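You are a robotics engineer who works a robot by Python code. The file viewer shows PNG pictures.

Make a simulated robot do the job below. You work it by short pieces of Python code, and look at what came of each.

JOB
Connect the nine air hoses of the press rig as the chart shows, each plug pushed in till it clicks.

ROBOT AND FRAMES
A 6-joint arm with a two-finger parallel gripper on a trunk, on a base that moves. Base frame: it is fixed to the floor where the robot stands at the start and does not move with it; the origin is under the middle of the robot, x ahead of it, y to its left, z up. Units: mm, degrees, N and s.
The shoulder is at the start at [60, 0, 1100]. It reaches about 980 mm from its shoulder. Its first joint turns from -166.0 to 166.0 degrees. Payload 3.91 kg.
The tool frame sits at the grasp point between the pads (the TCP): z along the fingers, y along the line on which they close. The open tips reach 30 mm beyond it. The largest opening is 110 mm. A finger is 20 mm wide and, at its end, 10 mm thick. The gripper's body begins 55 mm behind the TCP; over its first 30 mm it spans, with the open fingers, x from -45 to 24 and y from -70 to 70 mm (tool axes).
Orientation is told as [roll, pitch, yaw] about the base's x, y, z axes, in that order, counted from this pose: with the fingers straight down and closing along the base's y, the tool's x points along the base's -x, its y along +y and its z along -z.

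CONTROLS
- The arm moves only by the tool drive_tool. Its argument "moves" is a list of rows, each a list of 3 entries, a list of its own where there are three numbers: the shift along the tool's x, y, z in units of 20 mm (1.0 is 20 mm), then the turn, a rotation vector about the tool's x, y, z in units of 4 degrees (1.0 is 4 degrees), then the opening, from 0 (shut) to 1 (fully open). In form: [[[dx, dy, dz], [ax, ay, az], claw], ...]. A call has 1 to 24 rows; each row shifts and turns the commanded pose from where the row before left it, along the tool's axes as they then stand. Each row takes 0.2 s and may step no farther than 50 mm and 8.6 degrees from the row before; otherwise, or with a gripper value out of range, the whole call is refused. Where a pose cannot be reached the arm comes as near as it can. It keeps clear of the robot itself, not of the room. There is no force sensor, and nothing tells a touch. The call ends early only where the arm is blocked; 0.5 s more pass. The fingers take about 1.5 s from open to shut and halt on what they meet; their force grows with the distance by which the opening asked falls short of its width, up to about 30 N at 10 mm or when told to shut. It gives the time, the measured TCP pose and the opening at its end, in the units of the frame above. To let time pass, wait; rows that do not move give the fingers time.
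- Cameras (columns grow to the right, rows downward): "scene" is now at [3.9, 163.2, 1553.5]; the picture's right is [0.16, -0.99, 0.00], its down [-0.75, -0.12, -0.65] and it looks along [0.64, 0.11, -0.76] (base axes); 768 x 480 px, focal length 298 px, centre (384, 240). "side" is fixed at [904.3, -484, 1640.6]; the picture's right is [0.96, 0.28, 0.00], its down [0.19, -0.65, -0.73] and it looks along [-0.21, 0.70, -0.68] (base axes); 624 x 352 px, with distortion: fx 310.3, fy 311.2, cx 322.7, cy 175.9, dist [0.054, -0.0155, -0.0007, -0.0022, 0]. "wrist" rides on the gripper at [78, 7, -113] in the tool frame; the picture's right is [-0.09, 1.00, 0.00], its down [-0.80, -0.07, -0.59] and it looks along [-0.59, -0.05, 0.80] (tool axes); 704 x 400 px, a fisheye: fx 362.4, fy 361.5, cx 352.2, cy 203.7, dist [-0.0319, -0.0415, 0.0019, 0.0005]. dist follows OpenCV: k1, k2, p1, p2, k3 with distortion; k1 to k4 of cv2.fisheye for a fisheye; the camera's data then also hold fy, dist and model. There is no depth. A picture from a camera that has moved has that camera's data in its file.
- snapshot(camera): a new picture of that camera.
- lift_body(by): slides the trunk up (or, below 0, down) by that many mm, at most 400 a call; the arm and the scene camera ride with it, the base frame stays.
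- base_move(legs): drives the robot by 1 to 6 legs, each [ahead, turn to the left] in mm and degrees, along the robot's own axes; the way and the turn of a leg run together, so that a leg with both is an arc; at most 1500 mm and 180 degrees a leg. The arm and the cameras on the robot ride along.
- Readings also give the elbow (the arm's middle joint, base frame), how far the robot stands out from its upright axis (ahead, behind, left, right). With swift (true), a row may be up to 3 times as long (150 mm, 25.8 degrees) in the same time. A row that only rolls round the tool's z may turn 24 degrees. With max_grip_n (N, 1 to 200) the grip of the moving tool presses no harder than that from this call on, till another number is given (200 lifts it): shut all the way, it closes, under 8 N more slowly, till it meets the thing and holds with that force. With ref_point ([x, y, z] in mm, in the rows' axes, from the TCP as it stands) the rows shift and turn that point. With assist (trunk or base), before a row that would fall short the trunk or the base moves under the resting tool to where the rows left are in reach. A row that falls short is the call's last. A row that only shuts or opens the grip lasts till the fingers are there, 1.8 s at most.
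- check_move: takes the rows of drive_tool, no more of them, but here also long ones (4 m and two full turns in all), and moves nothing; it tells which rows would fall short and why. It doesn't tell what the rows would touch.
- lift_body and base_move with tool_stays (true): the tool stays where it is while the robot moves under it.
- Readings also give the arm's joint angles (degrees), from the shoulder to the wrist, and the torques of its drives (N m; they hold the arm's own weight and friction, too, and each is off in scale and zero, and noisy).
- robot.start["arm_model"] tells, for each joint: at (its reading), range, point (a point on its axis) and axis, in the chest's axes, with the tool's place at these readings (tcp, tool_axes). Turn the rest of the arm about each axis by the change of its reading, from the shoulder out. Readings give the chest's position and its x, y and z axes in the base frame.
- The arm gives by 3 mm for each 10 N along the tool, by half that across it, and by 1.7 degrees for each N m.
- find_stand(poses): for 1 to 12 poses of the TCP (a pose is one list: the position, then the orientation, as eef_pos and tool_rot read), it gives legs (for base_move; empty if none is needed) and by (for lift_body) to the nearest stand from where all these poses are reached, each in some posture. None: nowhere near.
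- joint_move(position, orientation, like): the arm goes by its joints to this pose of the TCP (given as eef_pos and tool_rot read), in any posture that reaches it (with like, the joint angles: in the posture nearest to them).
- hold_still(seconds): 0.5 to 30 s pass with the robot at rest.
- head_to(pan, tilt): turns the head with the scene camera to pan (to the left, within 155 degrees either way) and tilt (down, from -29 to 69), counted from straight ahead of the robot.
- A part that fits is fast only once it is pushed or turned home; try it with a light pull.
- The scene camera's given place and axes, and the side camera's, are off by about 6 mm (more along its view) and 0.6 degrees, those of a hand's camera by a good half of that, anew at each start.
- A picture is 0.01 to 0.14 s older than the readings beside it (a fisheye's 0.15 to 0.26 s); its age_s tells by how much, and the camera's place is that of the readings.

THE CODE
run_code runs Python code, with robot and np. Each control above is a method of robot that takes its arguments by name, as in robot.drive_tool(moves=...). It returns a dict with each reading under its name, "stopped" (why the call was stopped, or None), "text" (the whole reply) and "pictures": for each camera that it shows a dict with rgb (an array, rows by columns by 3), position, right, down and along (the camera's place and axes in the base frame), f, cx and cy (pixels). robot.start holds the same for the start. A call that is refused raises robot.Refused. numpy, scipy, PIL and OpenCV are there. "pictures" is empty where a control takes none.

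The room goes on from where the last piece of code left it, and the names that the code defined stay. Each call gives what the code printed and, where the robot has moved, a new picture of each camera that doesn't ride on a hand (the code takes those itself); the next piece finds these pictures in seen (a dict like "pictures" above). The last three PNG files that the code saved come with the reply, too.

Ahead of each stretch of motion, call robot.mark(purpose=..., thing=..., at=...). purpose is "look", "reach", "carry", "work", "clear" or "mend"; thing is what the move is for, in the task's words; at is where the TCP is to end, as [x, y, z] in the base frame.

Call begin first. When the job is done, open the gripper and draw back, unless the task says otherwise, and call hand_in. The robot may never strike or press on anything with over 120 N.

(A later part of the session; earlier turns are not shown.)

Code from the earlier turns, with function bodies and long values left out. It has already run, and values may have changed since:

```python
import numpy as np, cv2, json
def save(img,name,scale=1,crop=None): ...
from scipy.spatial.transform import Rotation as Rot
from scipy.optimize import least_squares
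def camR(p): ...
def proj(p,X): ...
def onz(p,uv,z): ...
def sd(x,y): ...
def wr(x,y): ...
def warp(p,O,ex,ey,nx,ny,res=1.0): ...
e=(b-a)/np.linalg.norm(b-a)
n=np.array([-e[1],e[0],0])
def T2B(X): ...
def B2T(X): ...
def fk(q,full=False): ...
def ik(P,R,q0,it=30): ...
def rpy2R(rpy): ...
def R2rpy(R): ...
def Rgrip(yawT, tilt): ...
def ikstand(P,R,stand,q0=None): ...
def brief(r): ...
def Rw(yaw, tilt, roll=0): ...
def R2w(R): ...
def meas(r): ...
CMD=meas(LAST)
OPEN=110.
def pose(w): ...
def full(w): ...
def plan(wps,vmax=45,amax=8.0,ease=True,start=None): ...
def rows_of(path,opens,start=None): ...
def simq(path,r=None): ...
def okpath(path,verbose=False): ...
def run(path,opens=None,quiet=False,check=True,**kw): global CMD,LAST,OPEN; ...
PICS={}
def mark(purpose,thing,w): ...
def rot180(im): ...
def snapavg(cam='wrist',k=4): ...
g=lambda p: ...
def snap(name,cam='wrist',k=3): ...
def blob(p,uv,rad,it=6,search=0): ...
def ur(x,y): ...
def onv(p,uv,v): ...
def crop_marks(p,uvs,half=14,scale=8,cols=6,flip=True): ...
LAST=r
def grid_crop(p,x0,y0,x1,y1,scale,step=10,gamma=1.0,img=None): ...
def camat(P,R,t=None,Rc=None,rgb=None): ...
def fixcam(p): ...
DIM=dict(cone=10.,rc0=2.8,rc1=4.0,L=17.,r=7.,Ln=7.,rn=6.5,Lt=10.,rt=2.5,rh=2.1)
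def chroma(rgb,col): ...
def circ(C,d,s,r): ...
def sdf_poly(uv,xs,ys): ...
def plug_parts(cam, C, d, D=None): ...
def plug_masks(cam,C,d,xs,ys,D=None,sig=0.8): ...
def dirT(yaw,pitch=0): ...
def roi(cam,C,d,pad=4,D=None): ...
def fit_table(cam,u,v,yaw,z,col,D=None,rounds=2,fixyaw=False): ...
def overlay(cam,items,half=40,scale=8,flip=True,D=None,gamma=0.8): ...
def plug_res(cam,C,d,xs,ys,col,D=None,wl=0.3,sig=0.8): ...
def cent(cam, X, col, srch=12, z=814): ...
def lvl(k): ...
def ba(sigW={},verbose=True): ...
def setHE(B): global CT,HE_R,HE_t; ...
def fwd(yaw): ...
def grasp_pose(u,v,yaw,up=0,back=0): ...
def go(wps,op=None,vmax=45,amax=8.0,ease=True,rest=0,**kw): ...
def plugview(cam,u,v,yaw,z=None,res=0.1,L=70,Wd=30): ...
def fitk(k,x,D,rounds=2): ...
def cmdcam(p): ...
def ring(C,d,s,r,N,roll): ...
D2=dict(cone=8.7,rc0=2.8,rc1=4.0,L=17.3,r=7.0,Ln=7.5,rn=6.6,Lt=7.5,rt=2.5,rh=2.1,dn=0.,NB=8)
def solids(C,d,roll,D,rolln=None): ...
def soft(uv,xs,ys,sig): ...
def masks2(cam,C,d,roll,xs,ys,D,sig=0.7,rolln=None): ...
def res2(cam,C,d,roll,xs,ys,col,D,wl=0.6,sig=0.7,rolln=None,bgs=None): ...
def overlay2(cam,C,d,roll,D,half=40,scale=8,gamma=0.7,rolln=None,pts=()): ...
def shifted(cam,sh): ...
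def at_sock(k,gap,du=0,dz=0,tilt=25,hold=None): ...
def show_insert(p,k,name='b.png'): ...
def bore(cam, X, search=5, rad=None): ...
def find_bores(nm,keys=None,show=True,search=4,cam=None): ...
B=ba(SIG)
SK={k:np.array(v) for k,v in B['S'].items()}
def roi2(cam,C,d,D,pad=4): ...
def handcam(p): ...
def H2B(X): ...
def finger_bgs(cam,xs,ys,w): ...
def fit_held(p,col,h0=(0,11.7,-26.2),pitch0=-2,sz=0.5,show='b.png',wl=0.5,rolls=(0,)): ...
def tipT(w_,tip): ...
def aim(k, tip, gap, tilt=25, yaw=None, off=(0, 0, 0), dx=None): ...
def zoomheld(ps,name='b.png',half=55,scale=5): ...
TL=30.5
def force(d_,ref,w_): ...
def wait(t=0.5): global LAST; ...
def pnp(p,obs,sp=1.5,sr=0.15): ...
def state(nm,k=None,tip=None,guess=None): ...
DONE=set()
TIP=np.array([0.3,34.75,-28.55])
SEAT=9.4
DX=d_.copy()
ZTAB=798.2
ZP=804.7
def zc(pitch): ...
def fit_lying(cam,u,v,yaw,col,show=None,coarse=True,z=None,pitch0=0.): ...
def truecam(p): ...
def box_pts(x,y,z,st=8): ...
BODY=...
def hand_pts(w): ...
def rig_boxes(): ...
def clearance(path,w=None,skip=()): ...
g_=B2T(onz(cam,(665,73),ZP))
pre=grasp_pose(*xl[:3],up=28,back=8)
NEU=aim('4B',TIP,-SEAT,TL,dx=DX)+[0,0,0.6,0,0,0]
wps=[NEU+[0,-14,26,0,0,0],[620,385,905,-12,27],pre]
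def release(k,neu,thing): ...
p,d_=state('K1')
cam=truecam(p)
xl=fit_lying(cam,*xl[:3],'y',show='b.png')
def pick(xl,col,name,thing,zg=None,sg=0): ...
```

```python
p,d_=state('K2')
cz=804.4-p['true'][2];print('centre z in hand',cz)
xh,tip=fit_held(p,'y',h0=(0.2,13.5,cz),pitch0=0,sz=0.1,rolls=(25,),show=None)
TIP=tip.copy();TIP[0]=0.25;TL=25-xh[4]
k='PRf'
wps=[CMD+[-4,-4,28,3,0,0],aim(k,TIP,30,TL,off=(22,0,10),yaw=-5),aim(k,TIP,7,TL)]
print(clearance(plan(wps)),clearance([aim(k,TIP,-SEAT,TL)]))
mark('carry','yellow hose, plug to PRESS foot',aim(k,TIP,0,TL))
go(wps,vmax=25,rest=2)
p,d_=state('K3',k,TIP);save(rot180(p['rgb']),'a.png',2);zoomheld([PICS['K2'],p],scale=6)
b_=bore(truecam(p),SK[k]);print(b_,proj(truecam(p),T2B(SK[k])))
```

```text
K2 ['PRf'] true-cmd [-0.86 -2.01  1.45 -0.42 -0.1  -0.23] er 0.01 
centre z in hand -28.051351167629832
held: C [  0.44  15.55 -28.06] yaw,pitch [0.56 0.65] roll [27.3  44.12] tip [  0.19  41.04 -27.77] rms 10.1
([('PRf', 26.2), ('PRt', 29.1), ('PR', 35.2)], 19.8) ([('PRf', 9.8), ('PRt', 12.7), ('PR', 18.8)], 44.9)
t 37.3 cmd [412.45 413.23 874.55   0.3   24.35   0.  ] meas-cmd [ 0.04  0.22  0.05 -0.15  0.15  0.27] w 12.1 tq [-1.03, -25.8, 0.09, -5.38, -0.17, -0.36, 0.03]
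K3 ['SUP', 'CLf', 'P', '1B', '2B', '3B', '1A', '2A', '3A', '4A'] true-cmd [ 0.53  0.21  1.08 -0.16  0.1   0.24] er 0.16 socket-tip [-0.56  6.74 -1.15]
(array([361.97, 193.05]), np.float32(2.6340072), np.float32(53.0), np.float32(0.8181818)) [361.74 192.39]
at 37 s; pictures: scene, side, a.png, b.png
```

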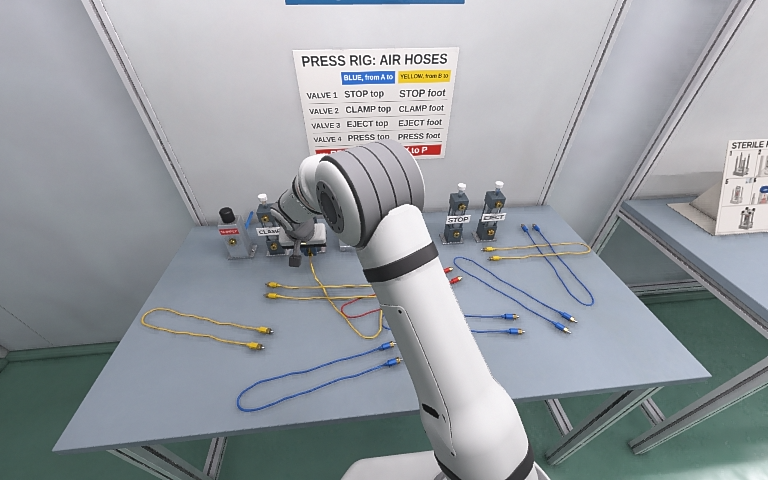

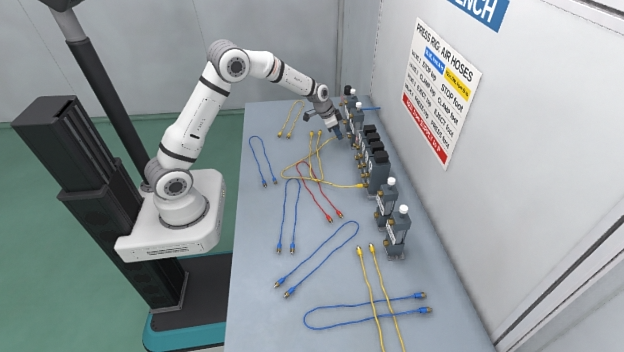

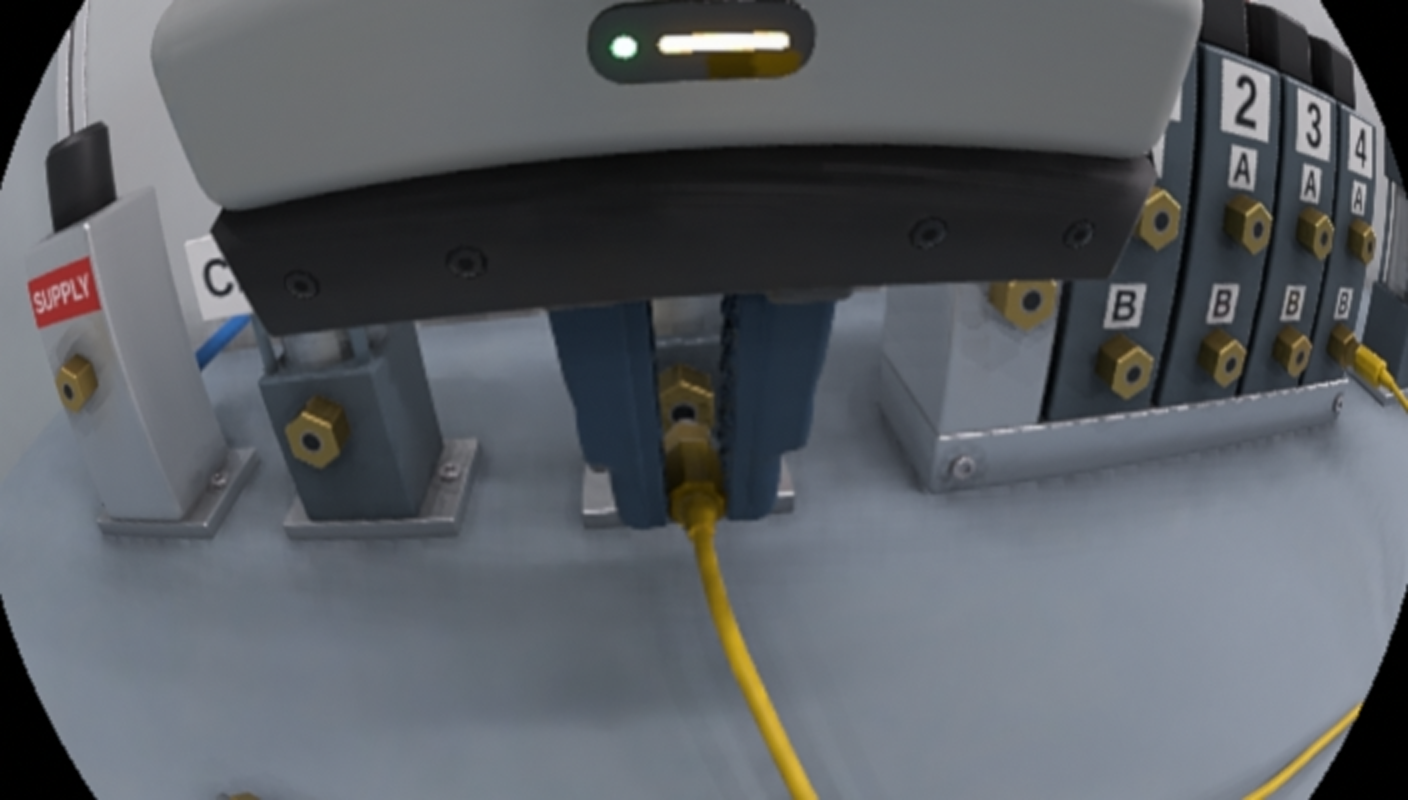

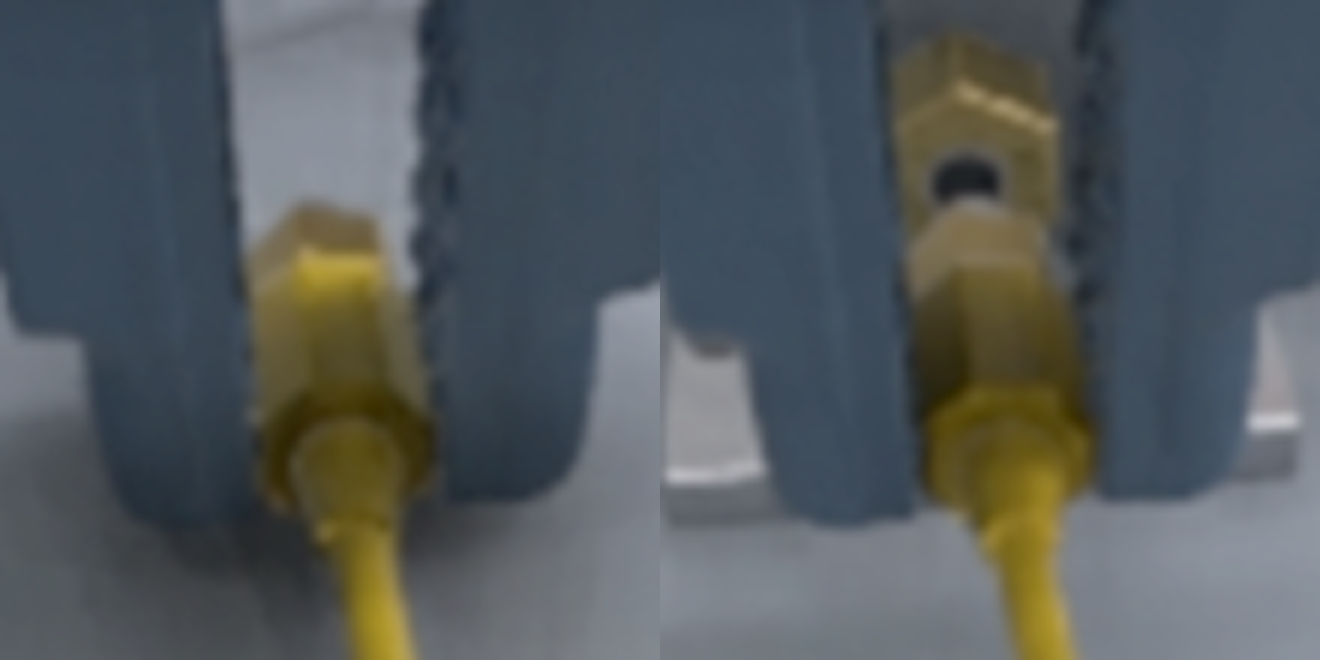

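```python
ZP=805.1;ZTAB=799.0
def depth(p,k,tip): return SK[k]-tipT(p['true'],tip)
def insert(k,tip,tl,dx,tag,thing,yaw=None):
    A=lambda gap: aim(k,tip,gap,tl,yaw=yaw,dx=dx)
    mark('work',thing,A(-SEAT))
    run([A(3),A(0.5),A(-3.5),A(-8),A(-8)],quiet=True)
    p,d_=state(tag+'a',k,tip);d1=-depth(p,k,tip)[1]
    if d1<1.3:
        print('NOT IN');zoomheld([p]);return None
    run([A(-12),A(-15),A(-SEAT-8),A(-SEAT-8),A(-SEAT-8)])
    p2,d_=state(tag+'b',k,tip);d2=-depth(p2,k,tip)[1]
    if d2<7.3:
        print('NOT HOME');zoomheld([p,p2]);return None
    return pull(k,tip,tl,dx,tag,thing,d2,yaw,[p,p2])
def pull(k,tip,tl,dx,tag,thing,d2,yaw=None,ps=()):
    off=-depth(PICS[tag+'b'],k,tip);off[1]=0
    A=lambda gap: aim(k,tip,gap,tl,yaw=yaw,dx=dx,off=off*0.7)
    mark('work',thing+', light pull',A(-d2+2.7))
    run([A(-d2-2),A(-d2+1),A(-d2+2.7),A(-d2+2.7),A(-d2+2.7)])
    p3,d_=state(tag+'c',k,tip);d3=-depth(p3,k,tip)[1]
    zoomheld(list(ps)+[p3],scale=4)
    print('depth home %.2f, under pull %.2f'%(d2,d3))
    return A(-d2) if d2-d3<0.7 else None
TIP=np.array([0.25,39.5,-27.0])
NEU=insert('PRf',TIP,25,PICS['K3']['dx'],'K4','yellow hose, plug into PRESS foot');print(NEU)
```

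```text
K4a ['SUP', 'CLf', 'P', '1B', '2B', '3B', '1A', '2A', '3A', '4A'] true-cmd [ 1.14 -4.36  1.2   0.18 -0.23 -0.08] er 0.18 socket-tip [-0.49 -3.27  0.11]
t 39.6 cmd [411.78 438.64 872.23   0.46  24.9   -0.24] meas-cmd [-0.15 -5.94  0.67 -0.03 -0.8  -0.22] w 12.1 tq [3.31, -27.35, 0.1, -9.72, -0.94, -2.24, -0.07]
K4b ['SUP', 'CLf', 'P', '1B', '2B', '3B', '1A', '2A', '3A'] true-cmd [ 0.88 -6.75  1.54  0.01 -0.8  -0.21] er 0.18 socket-tip [ -0.36 -10.01   0.16]
t 40.7 cmd [412.09 428.55 872.12   0.46  24.9   -0.24] meas-cmd [ 0.48  3.07  0.08  0.14  0.5  -0.03] w 12.1 tq [-2.59, -25.16, -0.02, -3.64, 0.29, 0.4, -0.03]
K4c ['SUP', 'CLf', 'P', '1B', '2B', '3B', '1A', '2A', '3A'] true-cmd [ 0.67  2.74  0.95  0.09  0.41 -0.07] er 0.18 socket-tip [-0.33 -9.99  0.02]
depth home 10.01, under pull 9.99
[412.08 431.25 872.12   0.46  24.9   -0.24]
at 41 s; pictures: scene, side, b.png
```

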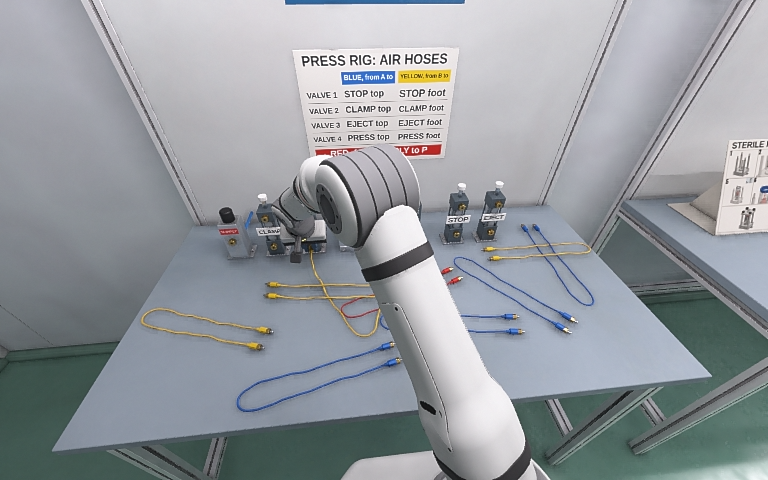

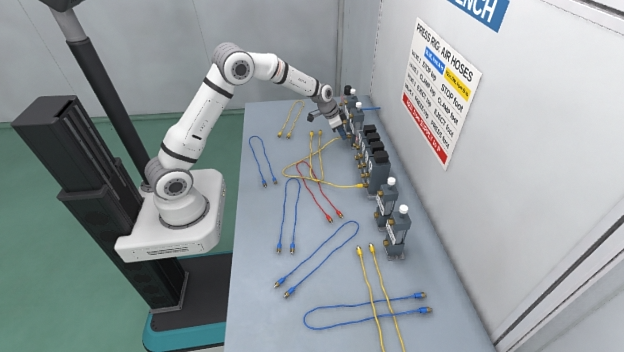

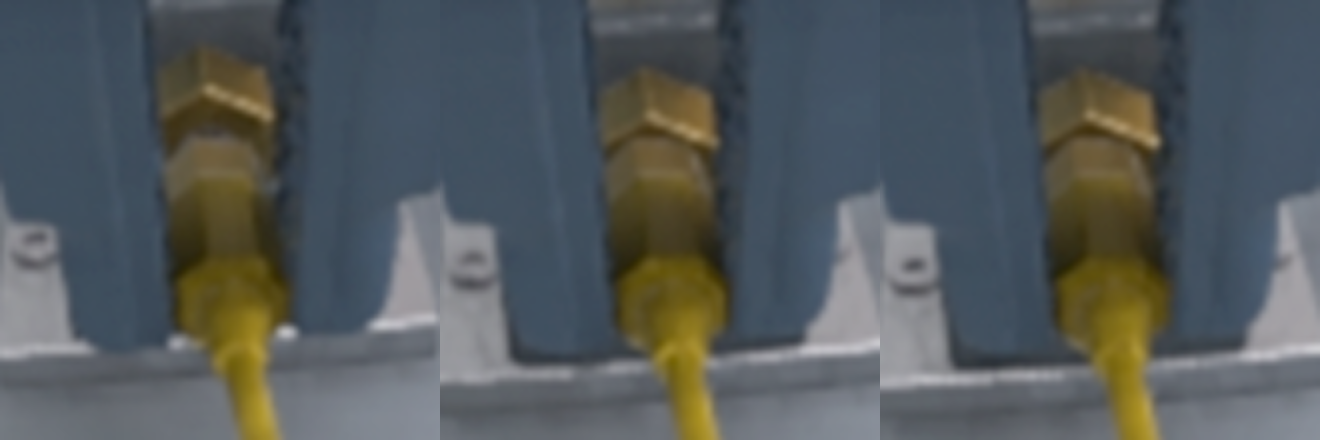

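```python
def scenecam(p):
    sm=B['sm'];R=camR(p);P=np.array(p['position'])+R@sm[:3];R=R@Rot.from_rotvec(np.radians(sm[3:])).as_matrix()
    q=dict(p);q.update(position=P,right=R[:,0],down=R[:,1],along=R[:,2]);return q
def sidecam(p):
    q=dict(B['cams']['D0']);q['rgb']=p['rgb'];return q
def ortho(cam,u0=0,u1=1300,v0=0,v1=560,z=803,res=1.0,step=100):
    im=warp(cam,T2B([u0,v1,z]),e,-n,int((u1-u0)/res),int((v1-v0)/res),res)
    for u_ in range(-(-u0//step)*step,u1,step):
        X=int((u_-u0)/res);cv2.putText(im,str(u_),(X+2,12),0,0.4,(255,0,0),1)
        for v_ in range(-(-v0//step)*step,v1,step): cv2.drawMarker(im,(X,int((v1-v_)/res)),(255,0,255),cv2.MARKER_CROSS,5,1)
    for v_ in range(-(-v0//step)*step,v1,step): cv2.putText(im,str(v_),(2,int((v1-v_)/res)-2),0,0.4,(255,0,0),1)
    return im
def maps(name='c.png',**kw):
    global SC,DC
    SC=scenecam(snap('Sx','scene'));DC=sidecam(snap('Dx','side'))
    save(np.vstack([ortho(SC,**kw),ortho(DC,**kw)]),name)
maps()
```

```text
at 41 s; pictures: c.png
```

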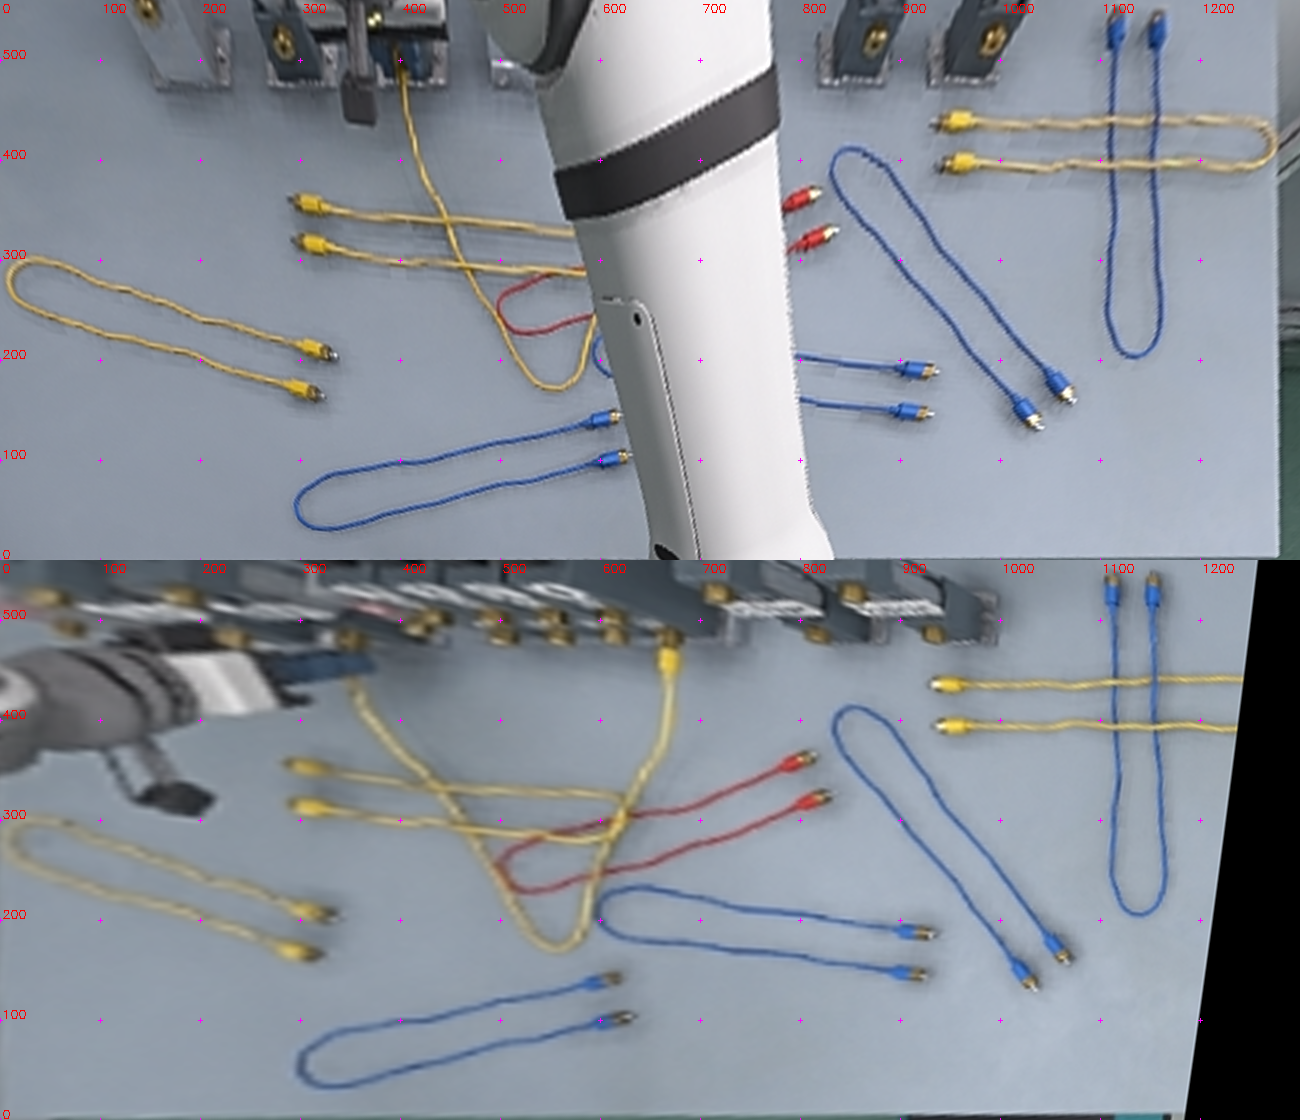

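```python
def locate(cam,u,v,yaw,col):
    x,er=fit_table(cam,u,v,yaw,ZP,col);print('located',x,round(er,1));return x
def reach(wps,thing,final,op=28,vmax=40,minclear=8):
    pth=plan(wps,vmax);c=clearance(pth[1:],op);print('clear',c,'rows',len(pth))
    if c[0][0][1]<minclear or c[1]<5: raise RuntimeError('too close')
    mark('reach',thing,final)
    go(wps,op=op,vmax=vmax,rest=2)
def look_lying(name,x,col,**kw):
    p,d_=state(name);cam=truecam(p)
    xl=fit_lying(cam,*x[:3],col,show='b.png',**kw);save(rot180(p['rgb']),'a.png',2);return xl
x=locate(SC,310,355,78,'y')
release('PRf',NEU,'yellow hose, plug in PRESS foot')
reach([NEU+[0,-16,26,0,0,0],[375,368,905,32,25],grasp_pose(*x,up=28,back=8)],'second yellow hose, first plug',grasp_pose(*x))
xl=look_lying('L1',x,'y')
```

```text
located [321.19 352.03  77.02] 8.7
clear ([('plugPRf', 25.2), ('PRlab', 44.5), ('PRt', 45.0)], 28.6) rows 13
t 44.7 cmd [340.29 347.63 859.    77.02  25.     0.  ] meas-cmd [-0.6   0.46  1.7  -0.17 -0.2  -0.18] w 27.9 tq [-0.68, -25.97, -0.14, -5.15, 0.24, -0.22, -0.05]
L1 ['CLf'] true-cmd [ 0.86  1.36  0.86 -0.24 -0.22 -0.16] er 0.01 
lying [312.73 353.15  78.51  -0.48  15.76  13.97] rms 11.1
at 45 s; pictures: scene, side, b.png, a.png
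```

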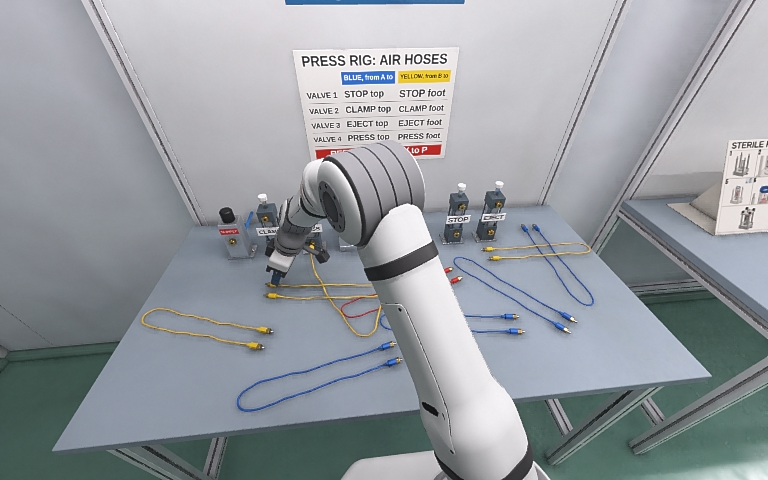

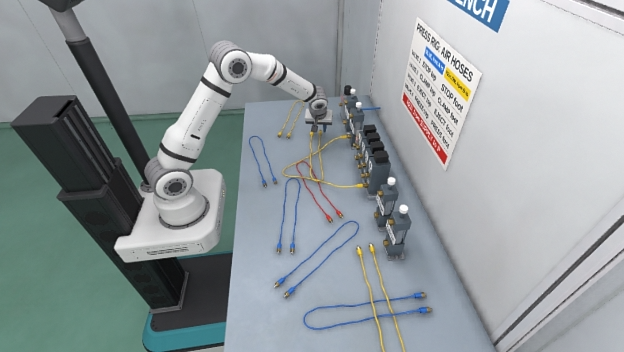

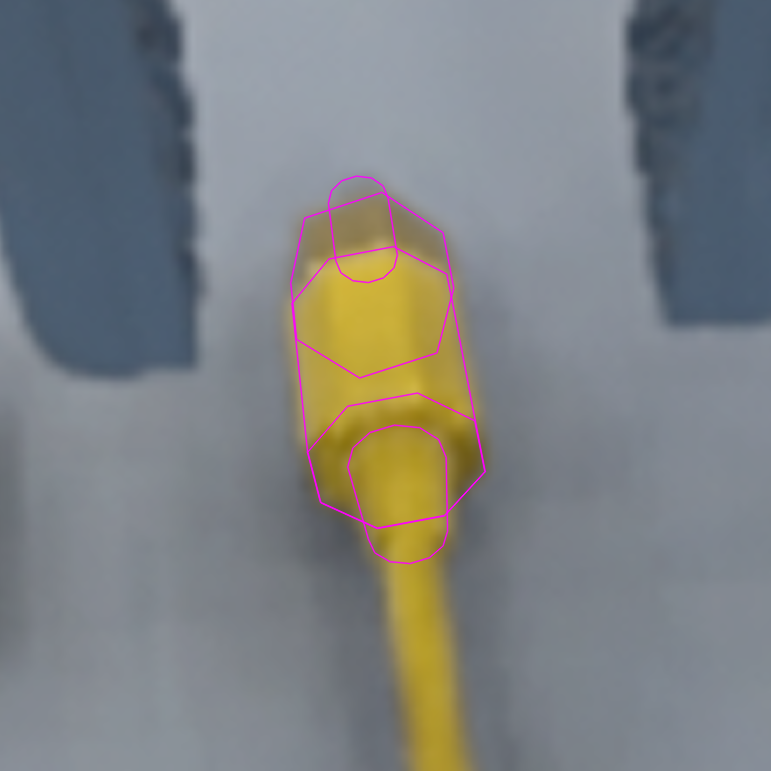

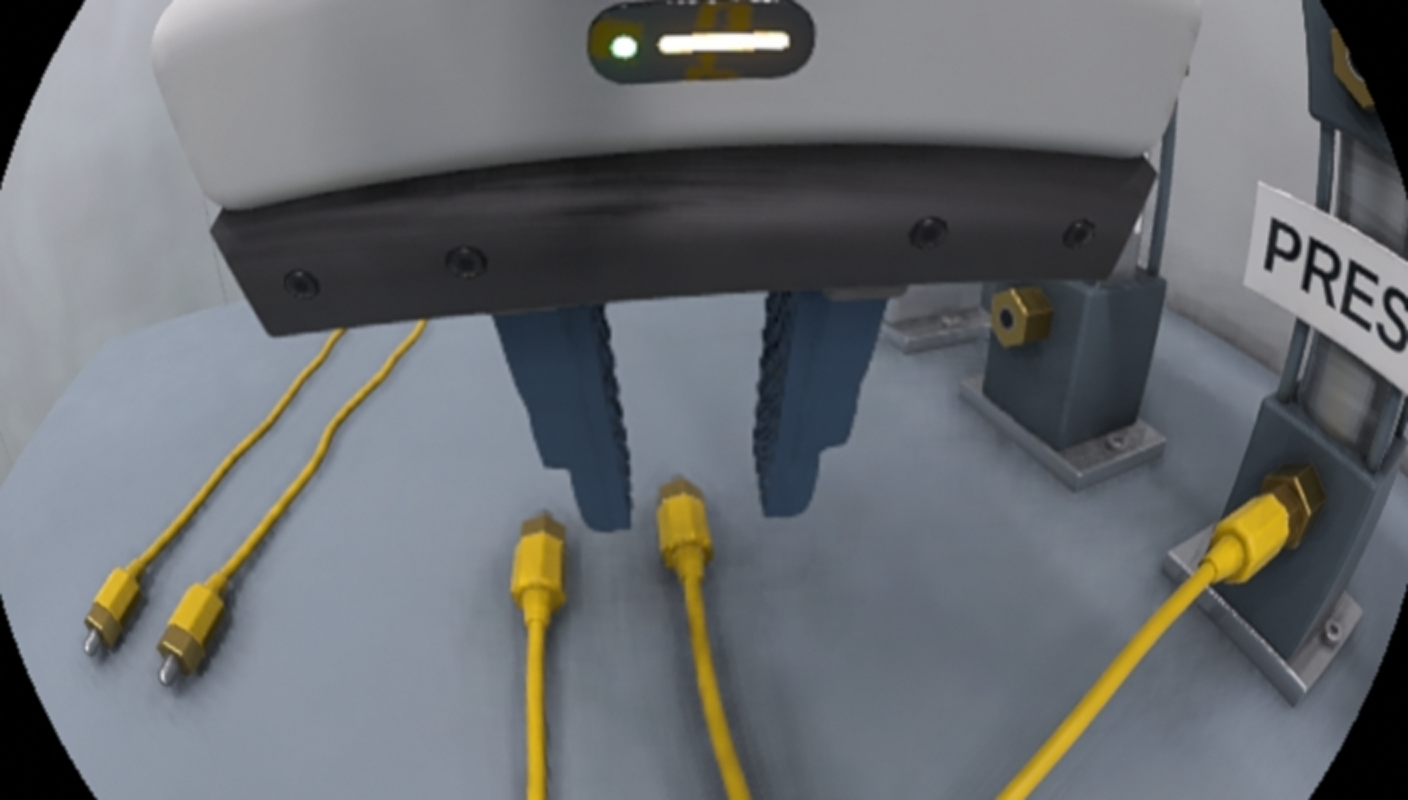

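```python
def locate(cam,u,v,yaw,col):
    q=cent(cam,(u,v),col,10,z=807);X=B2T(onz(cam,q,807.5));x=np.array([X[0],X[1],yaw])-1.0*fwd(yaw)*[1,1,0];print('located',x);return x
def pick(xl,col,name,thing,zg=None,sg=0,zplug=None):
    G=grasp_pose(*xl[:3],back=sg)
    if zg is not None: G[2]=zg
    print('clear',clearance([G]))
    mark('reach',thing,G)
    path=plan([G],vmax=14);run(path+[G,G],[OPEN]*len(path)+[0,0])
    p,d_=state(name);zt=0.5*(G[2]+0.7)+0.5*p['true'][2];cz=(zplug or zc(xl[3]))-zt
    x,tip=fit_held(p,col,h0=(0.2,12.0+sg,cz),pitch0=xl[3]-0.3,sz=0.15,rolls=(0,25),show='b.png')
    print('along by lying place %.1f'%((np.array(xl[:2])-p['true'][:2])@fwd(G[3])[:2]))
    tip=tip.copy();tip[0]=0.45
    return x,tip
def carry(k,tip,tl,via,tag,thing,prev,vmax=40,minclear=8,side=0):
    wps=list(via)+[aim(k,tip,28,tl,off=(side,0,9)),aim(k,tip,7,tl)]
    pth=plan(wps,vmax);c=clearance(pth[1:]);print('clear',c,'seated',clearance([aim(k,tip,-SEAT,tl)]),'rows',len(pth))
    if c[0][0][1]<minclear: raise RuntimeError('too close')
    mark('carry',thing,aim(k,tip,0,tl))
    go(wps,vmax=vmax,rest=2)
    p,d_=state(tag,k,tip);save(rot180(p['rgb']),'a.png',2);zoomheld([PICS[prev],p],'c.png',scale=6)
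    b_=bore(truecam(p),SK[k]);print('bore seen-expected',None if b_ is None else b_[0]-proj(truecam(p),T2B(SK[k])))
    return d_
xh,TIP=pick(xl,'y','L2','second yellow hose, first plug');TL=25-xh[4]
if LAST['gripper_width']>11 and abs(xh[4])<8:
    DX=carry('2B',TIP,TL,[CMD+[12,0,36,-6,0,0],[480,360,912,32,25]],'L3','second yellow hose, plug to valve 2 port B','L2',side=-14)
```

```text
clear ([('plugPRf', 33.4), ('CLlab', 47.2), ('CL', 51.9)], 0.6)
t 46.9 cmd [324.1  350.84 831.    78.51  25.     0.  ] meas-cmd [-0.34  1.58  1.   -0.04  0.1   0.09] w 11.8 tq [-0.6, -26.37, 0.12, -5.13, 0.21, -0.13, 0.01]
L2 [] true-cmd [-0.34  1.58  1.   -0.04  0.1   0.09] er 9.00 
held: C [  0.32  13.78 -26.64] yaw,pitch [-1.47 -3.57] roll [21.01 18.44] tip [  0.98  39.22 -28.23] rms 9.3
along by lying place 11.0
clear ([('2B', 24.7), ('valves', 37.0), ('2A', 40.0)], 42.0) seated ([('2B', 8.3), ('valves', 20.6), ('2A', 25.6)], 42.0) rows 13
t 50.0 cmd [608.97 413.83 872.08   0.3   28.57   0.  ] meas-cmd [ 3.06 -0.63 -0.18  0.23 -0.07  0.  ] w 11.8 tq [-1.15, -22.2, 0.14, -4.76, -0.09, -0.47, 0.02]
L3 ['PRt', 'P', '1B', '3B', 'STf', 'STt', 'EJf'] true-cmd [ 2.92 -1.65 -0.33  0.14 -0.13  0.04] er 0.10 socket-tip [-2.84  8.7   0.42]
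bore seen-expected [ 1.1  -0.19]
at 50 s; pictures: scene, side, b.png, a.png, c.png
```

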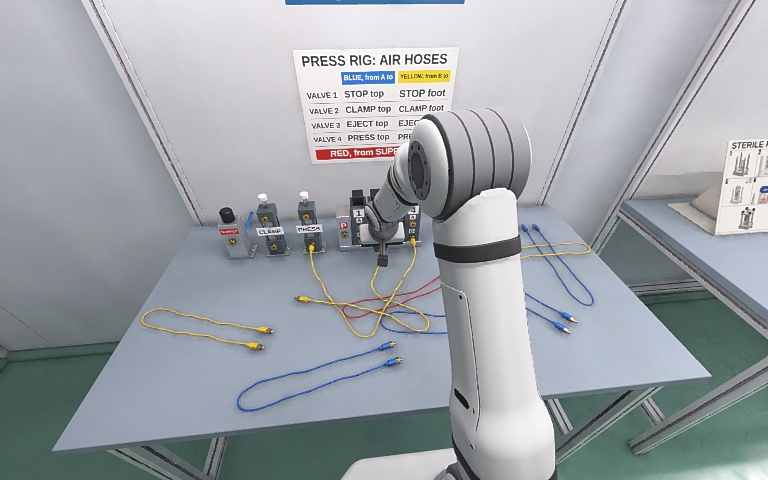

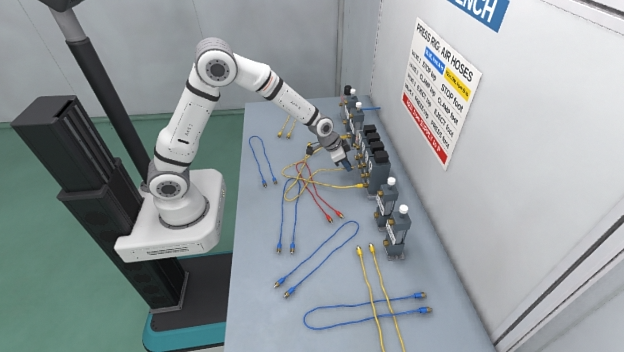

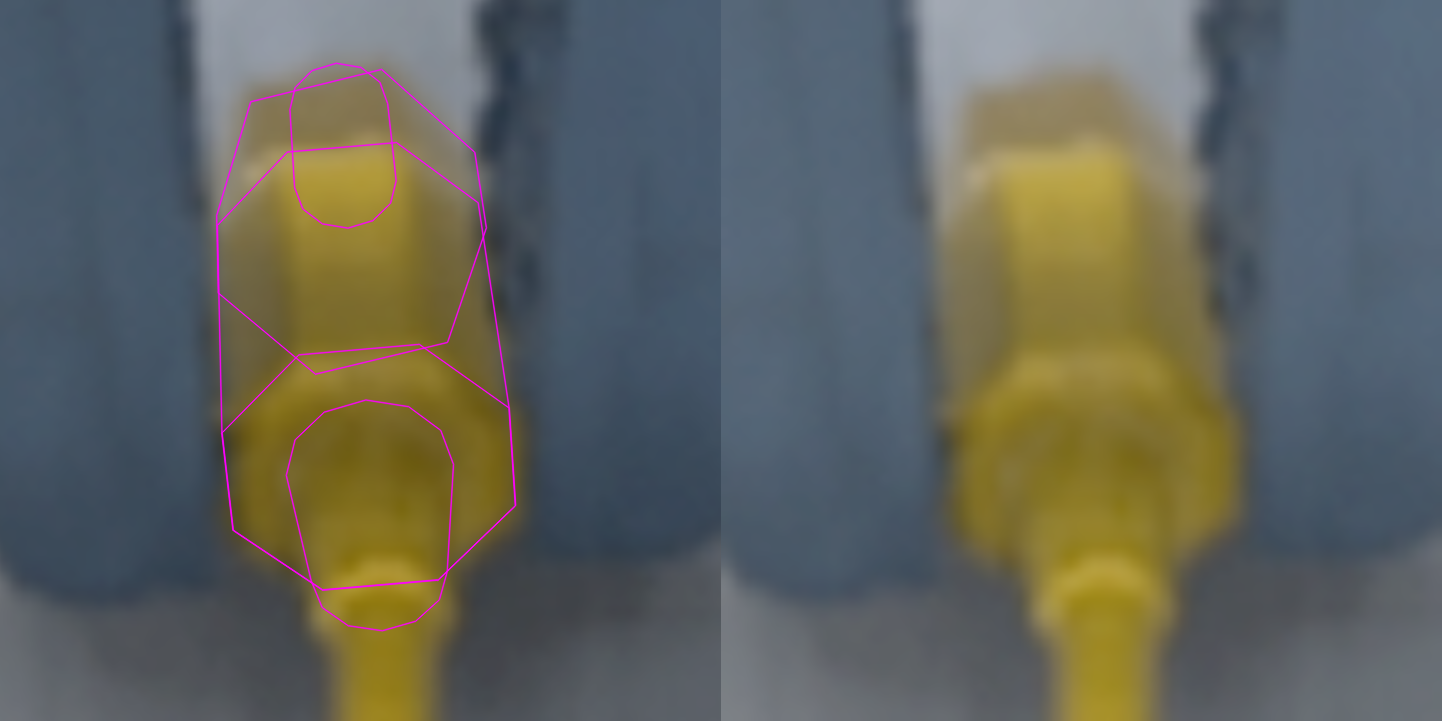

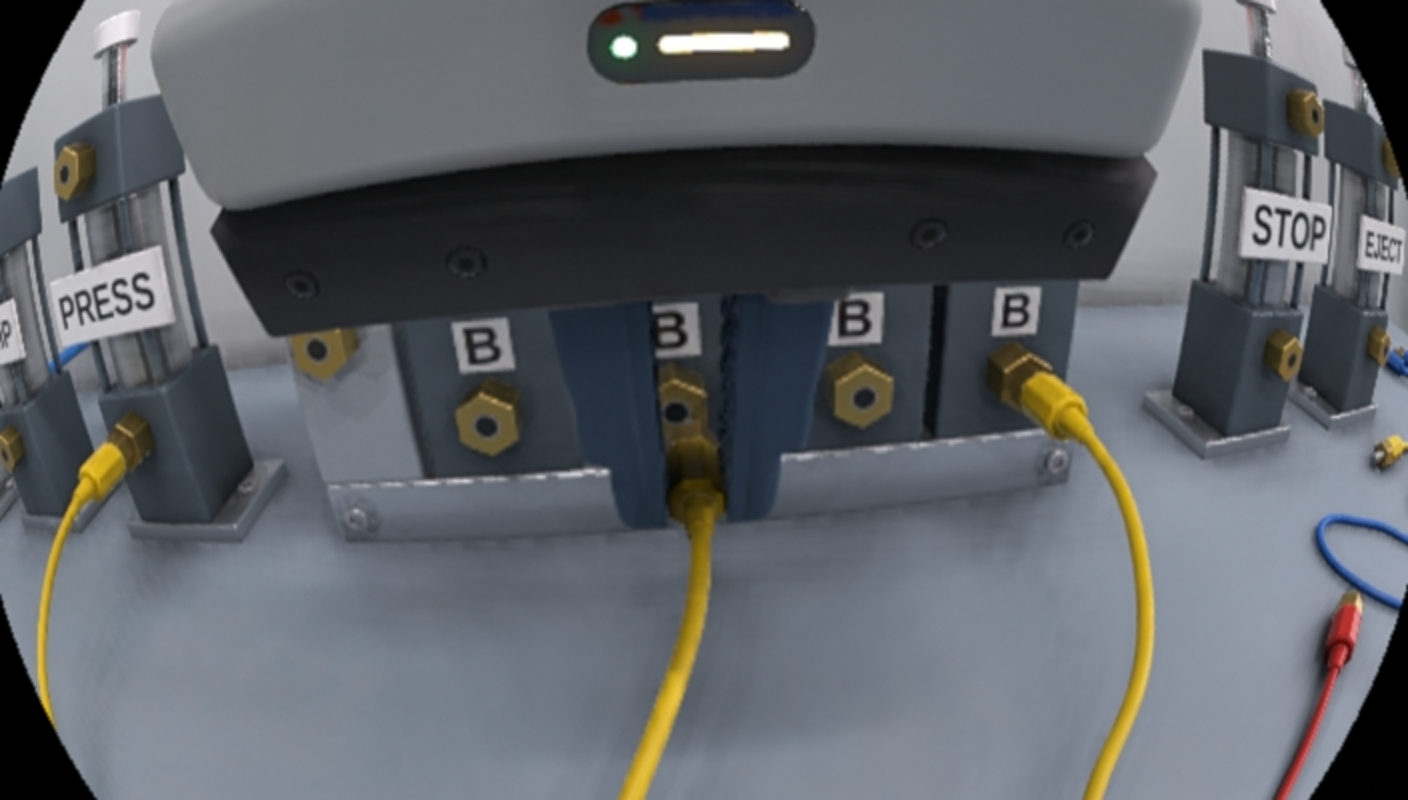

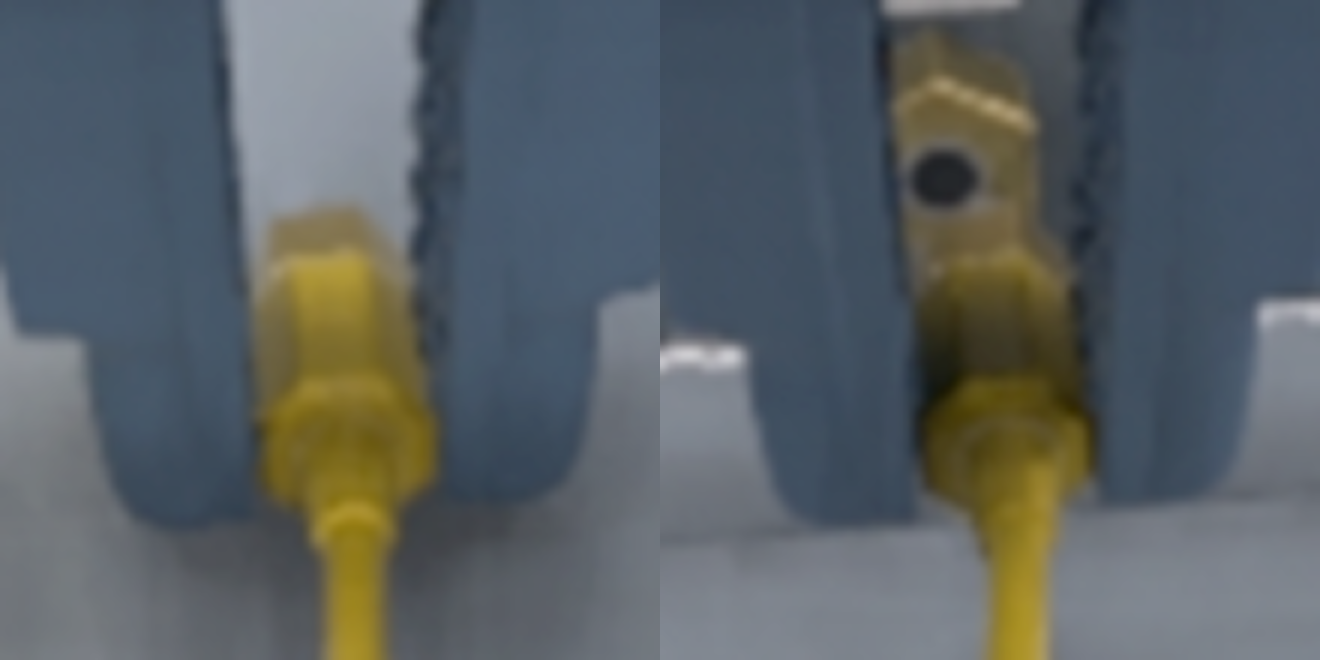

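```python
TIP=np.array([0.55,38.3,-27.65]);TL=28
NEU=insert('2B',TIP,TL,DX,'L4','second yellow hose, plug into valve 2 port B');print(NEU)
maps()
```

```text
L4a ['PRt', 'P', '1B', '3B', 'STf', 'STt'] true-cmd [ 2.39 -6.34 -0.25 -0.56 -0.79 -0.04] er 0.11 socket-tip [ 0.06 -3.    0.37]
t 52.2 cmd [605.81 441.08 872.29   0.16  28.13  -0.04] meas-cmd [ 2.59 -8.92  1.01 -0.42 -1.23 -0.14] w 11.8 tq [-1.62, -25.17, 0.07, -12.2, -0.18, -3.8, -0.08]
L4b ['PRt', 'P', '1B', '3B', 'STf', 'STt'] true-cmd [ 2.46 -9.16  0.14 -0.54 -1.39 -0.19] er 0.10 socket-tip [-0.02 -9.3   0.4 ]
t 53.3 cmd [605.89 430.29 872.01   0.16  28.13  -0.04] meas-cmd [ 3.22  0.02  0.49 -0.63 -0.13  0.04] w 11.8 tq [-4.11, -23.59, 0.05, -4.76, 0.19, -0.5, -0.12]
L4c ['PRt', 'P', '1B', '3B', 'STf', 'STt'] true-cmd [ 2.44  0.97 -0.29 -0.56 -0.17 -0.06] er 0.09 socket-tip [-0.02 -9.19  0.27]
depth home 9.30, under pull 9.19
[605.87 432.99 872.01   0.16  28.13  -0.04]
at 53 s; pictures: scene, side, b.png, c.png
```

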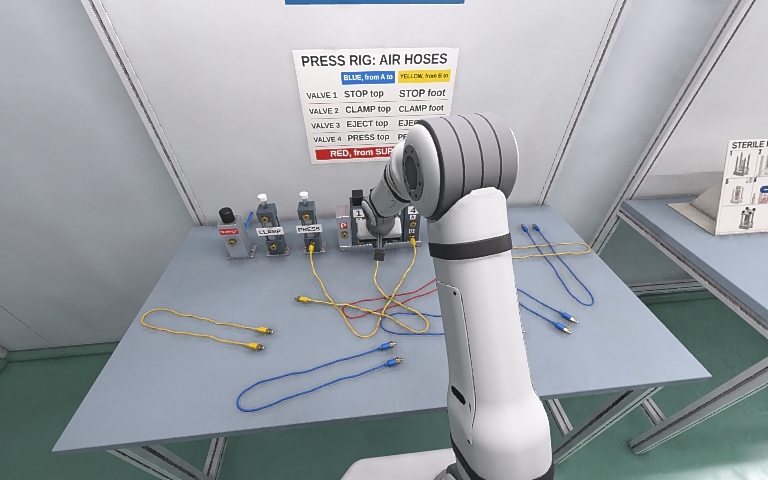

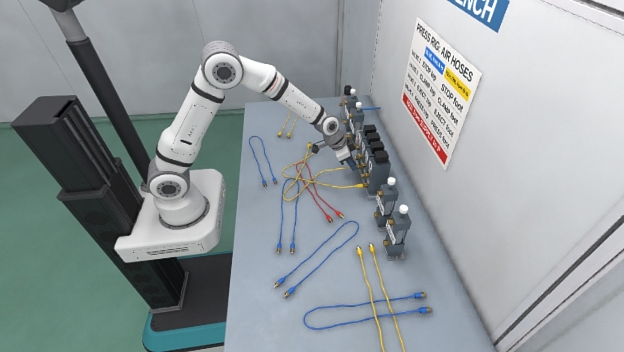

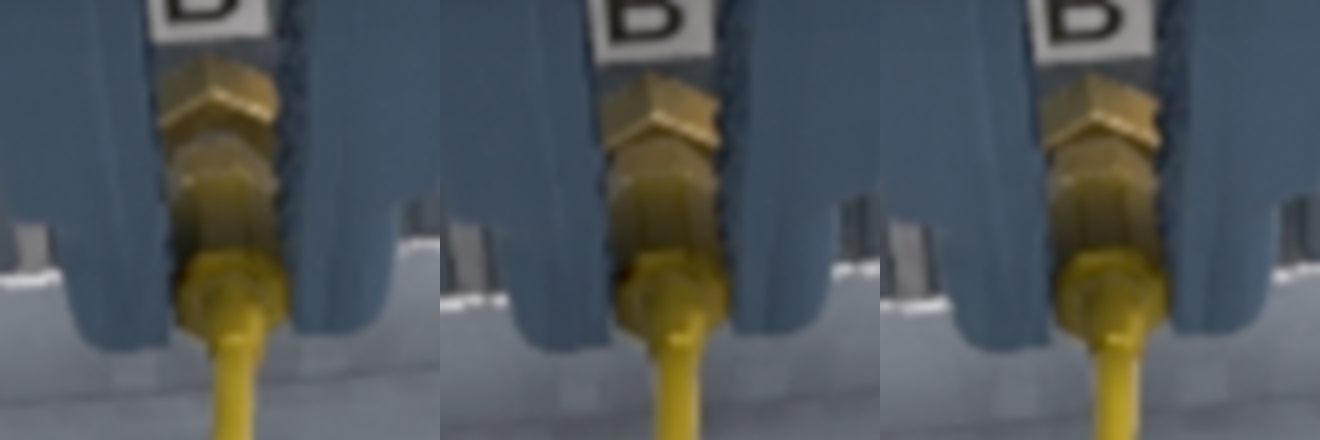

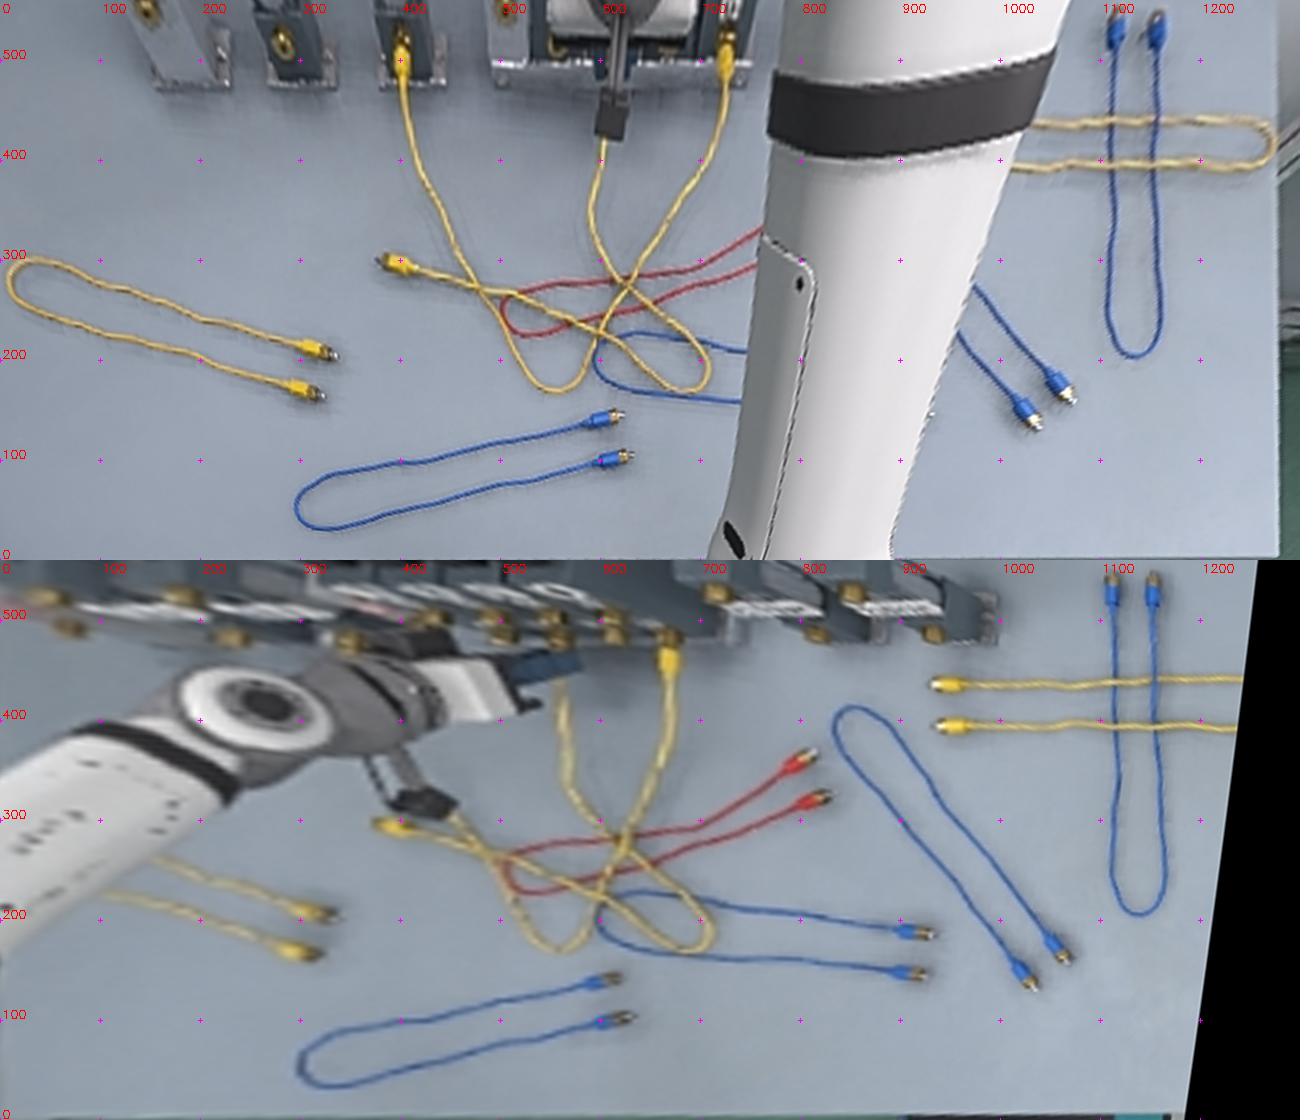

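```python
DX0=np.array([0.35,0.1,0.55,0,-0.05,0])
def pull(k,tip,tl,dx,tag,thing,d2,yaw=None,ps=(),rows=(-2,1,2.9,2.9,2.9)):
    off=-depth(PICS[tag+'b'],k,tip);off[1]=0
    A=lambda gap: aim(k,tip,gap,tl,yaw=yaw,dx=DX0,off=off)
    mark('work',thing+', light pull',A(-d2+2.9))
    run([A(-d2+g_) for g_ in rows])
    p3,d_=state(tag+'c',k,tip);d3=-depth(p3,k,tip)[1]
    zoomheld(list(ps)+[p3],scale=4)
    print('depth home %.2f, under pull %.2f'%(d2,d3))
    return A(-d2) if d2-d3<0.7 else None
NEU=pull('2B',TIP,TL,DX0,'L4','second yellow hose, plug in valve 2 port B',9.25,rows=(2.9,2.9,2.9));print(NEU)
```

```text
t 54.0 cmd [608.46 428.28 871.02   0.3   28.05   0.  ] meas-cmd [-0.27  3.42  0.58 -0.12  0.65  0.09] w 11.8 tq [-1.16, -22.09, -0.07, -2.05, 0.04, 0.92, 0.07]
L4c ['PRt', 'P', '1B', '3B', 'STf', 'STt'] true-cmd [ 0.25  2.6   0.32 -0.29  0.5   0.06] er 0.09 socket-tip [-0.05 -9.09  0.25]
depth home 9.25, under pull 9.09
[608.45 431.18 871.02   0.3   28.05   0.  ]
at 54 s; pictures: scene, side, b.png
```

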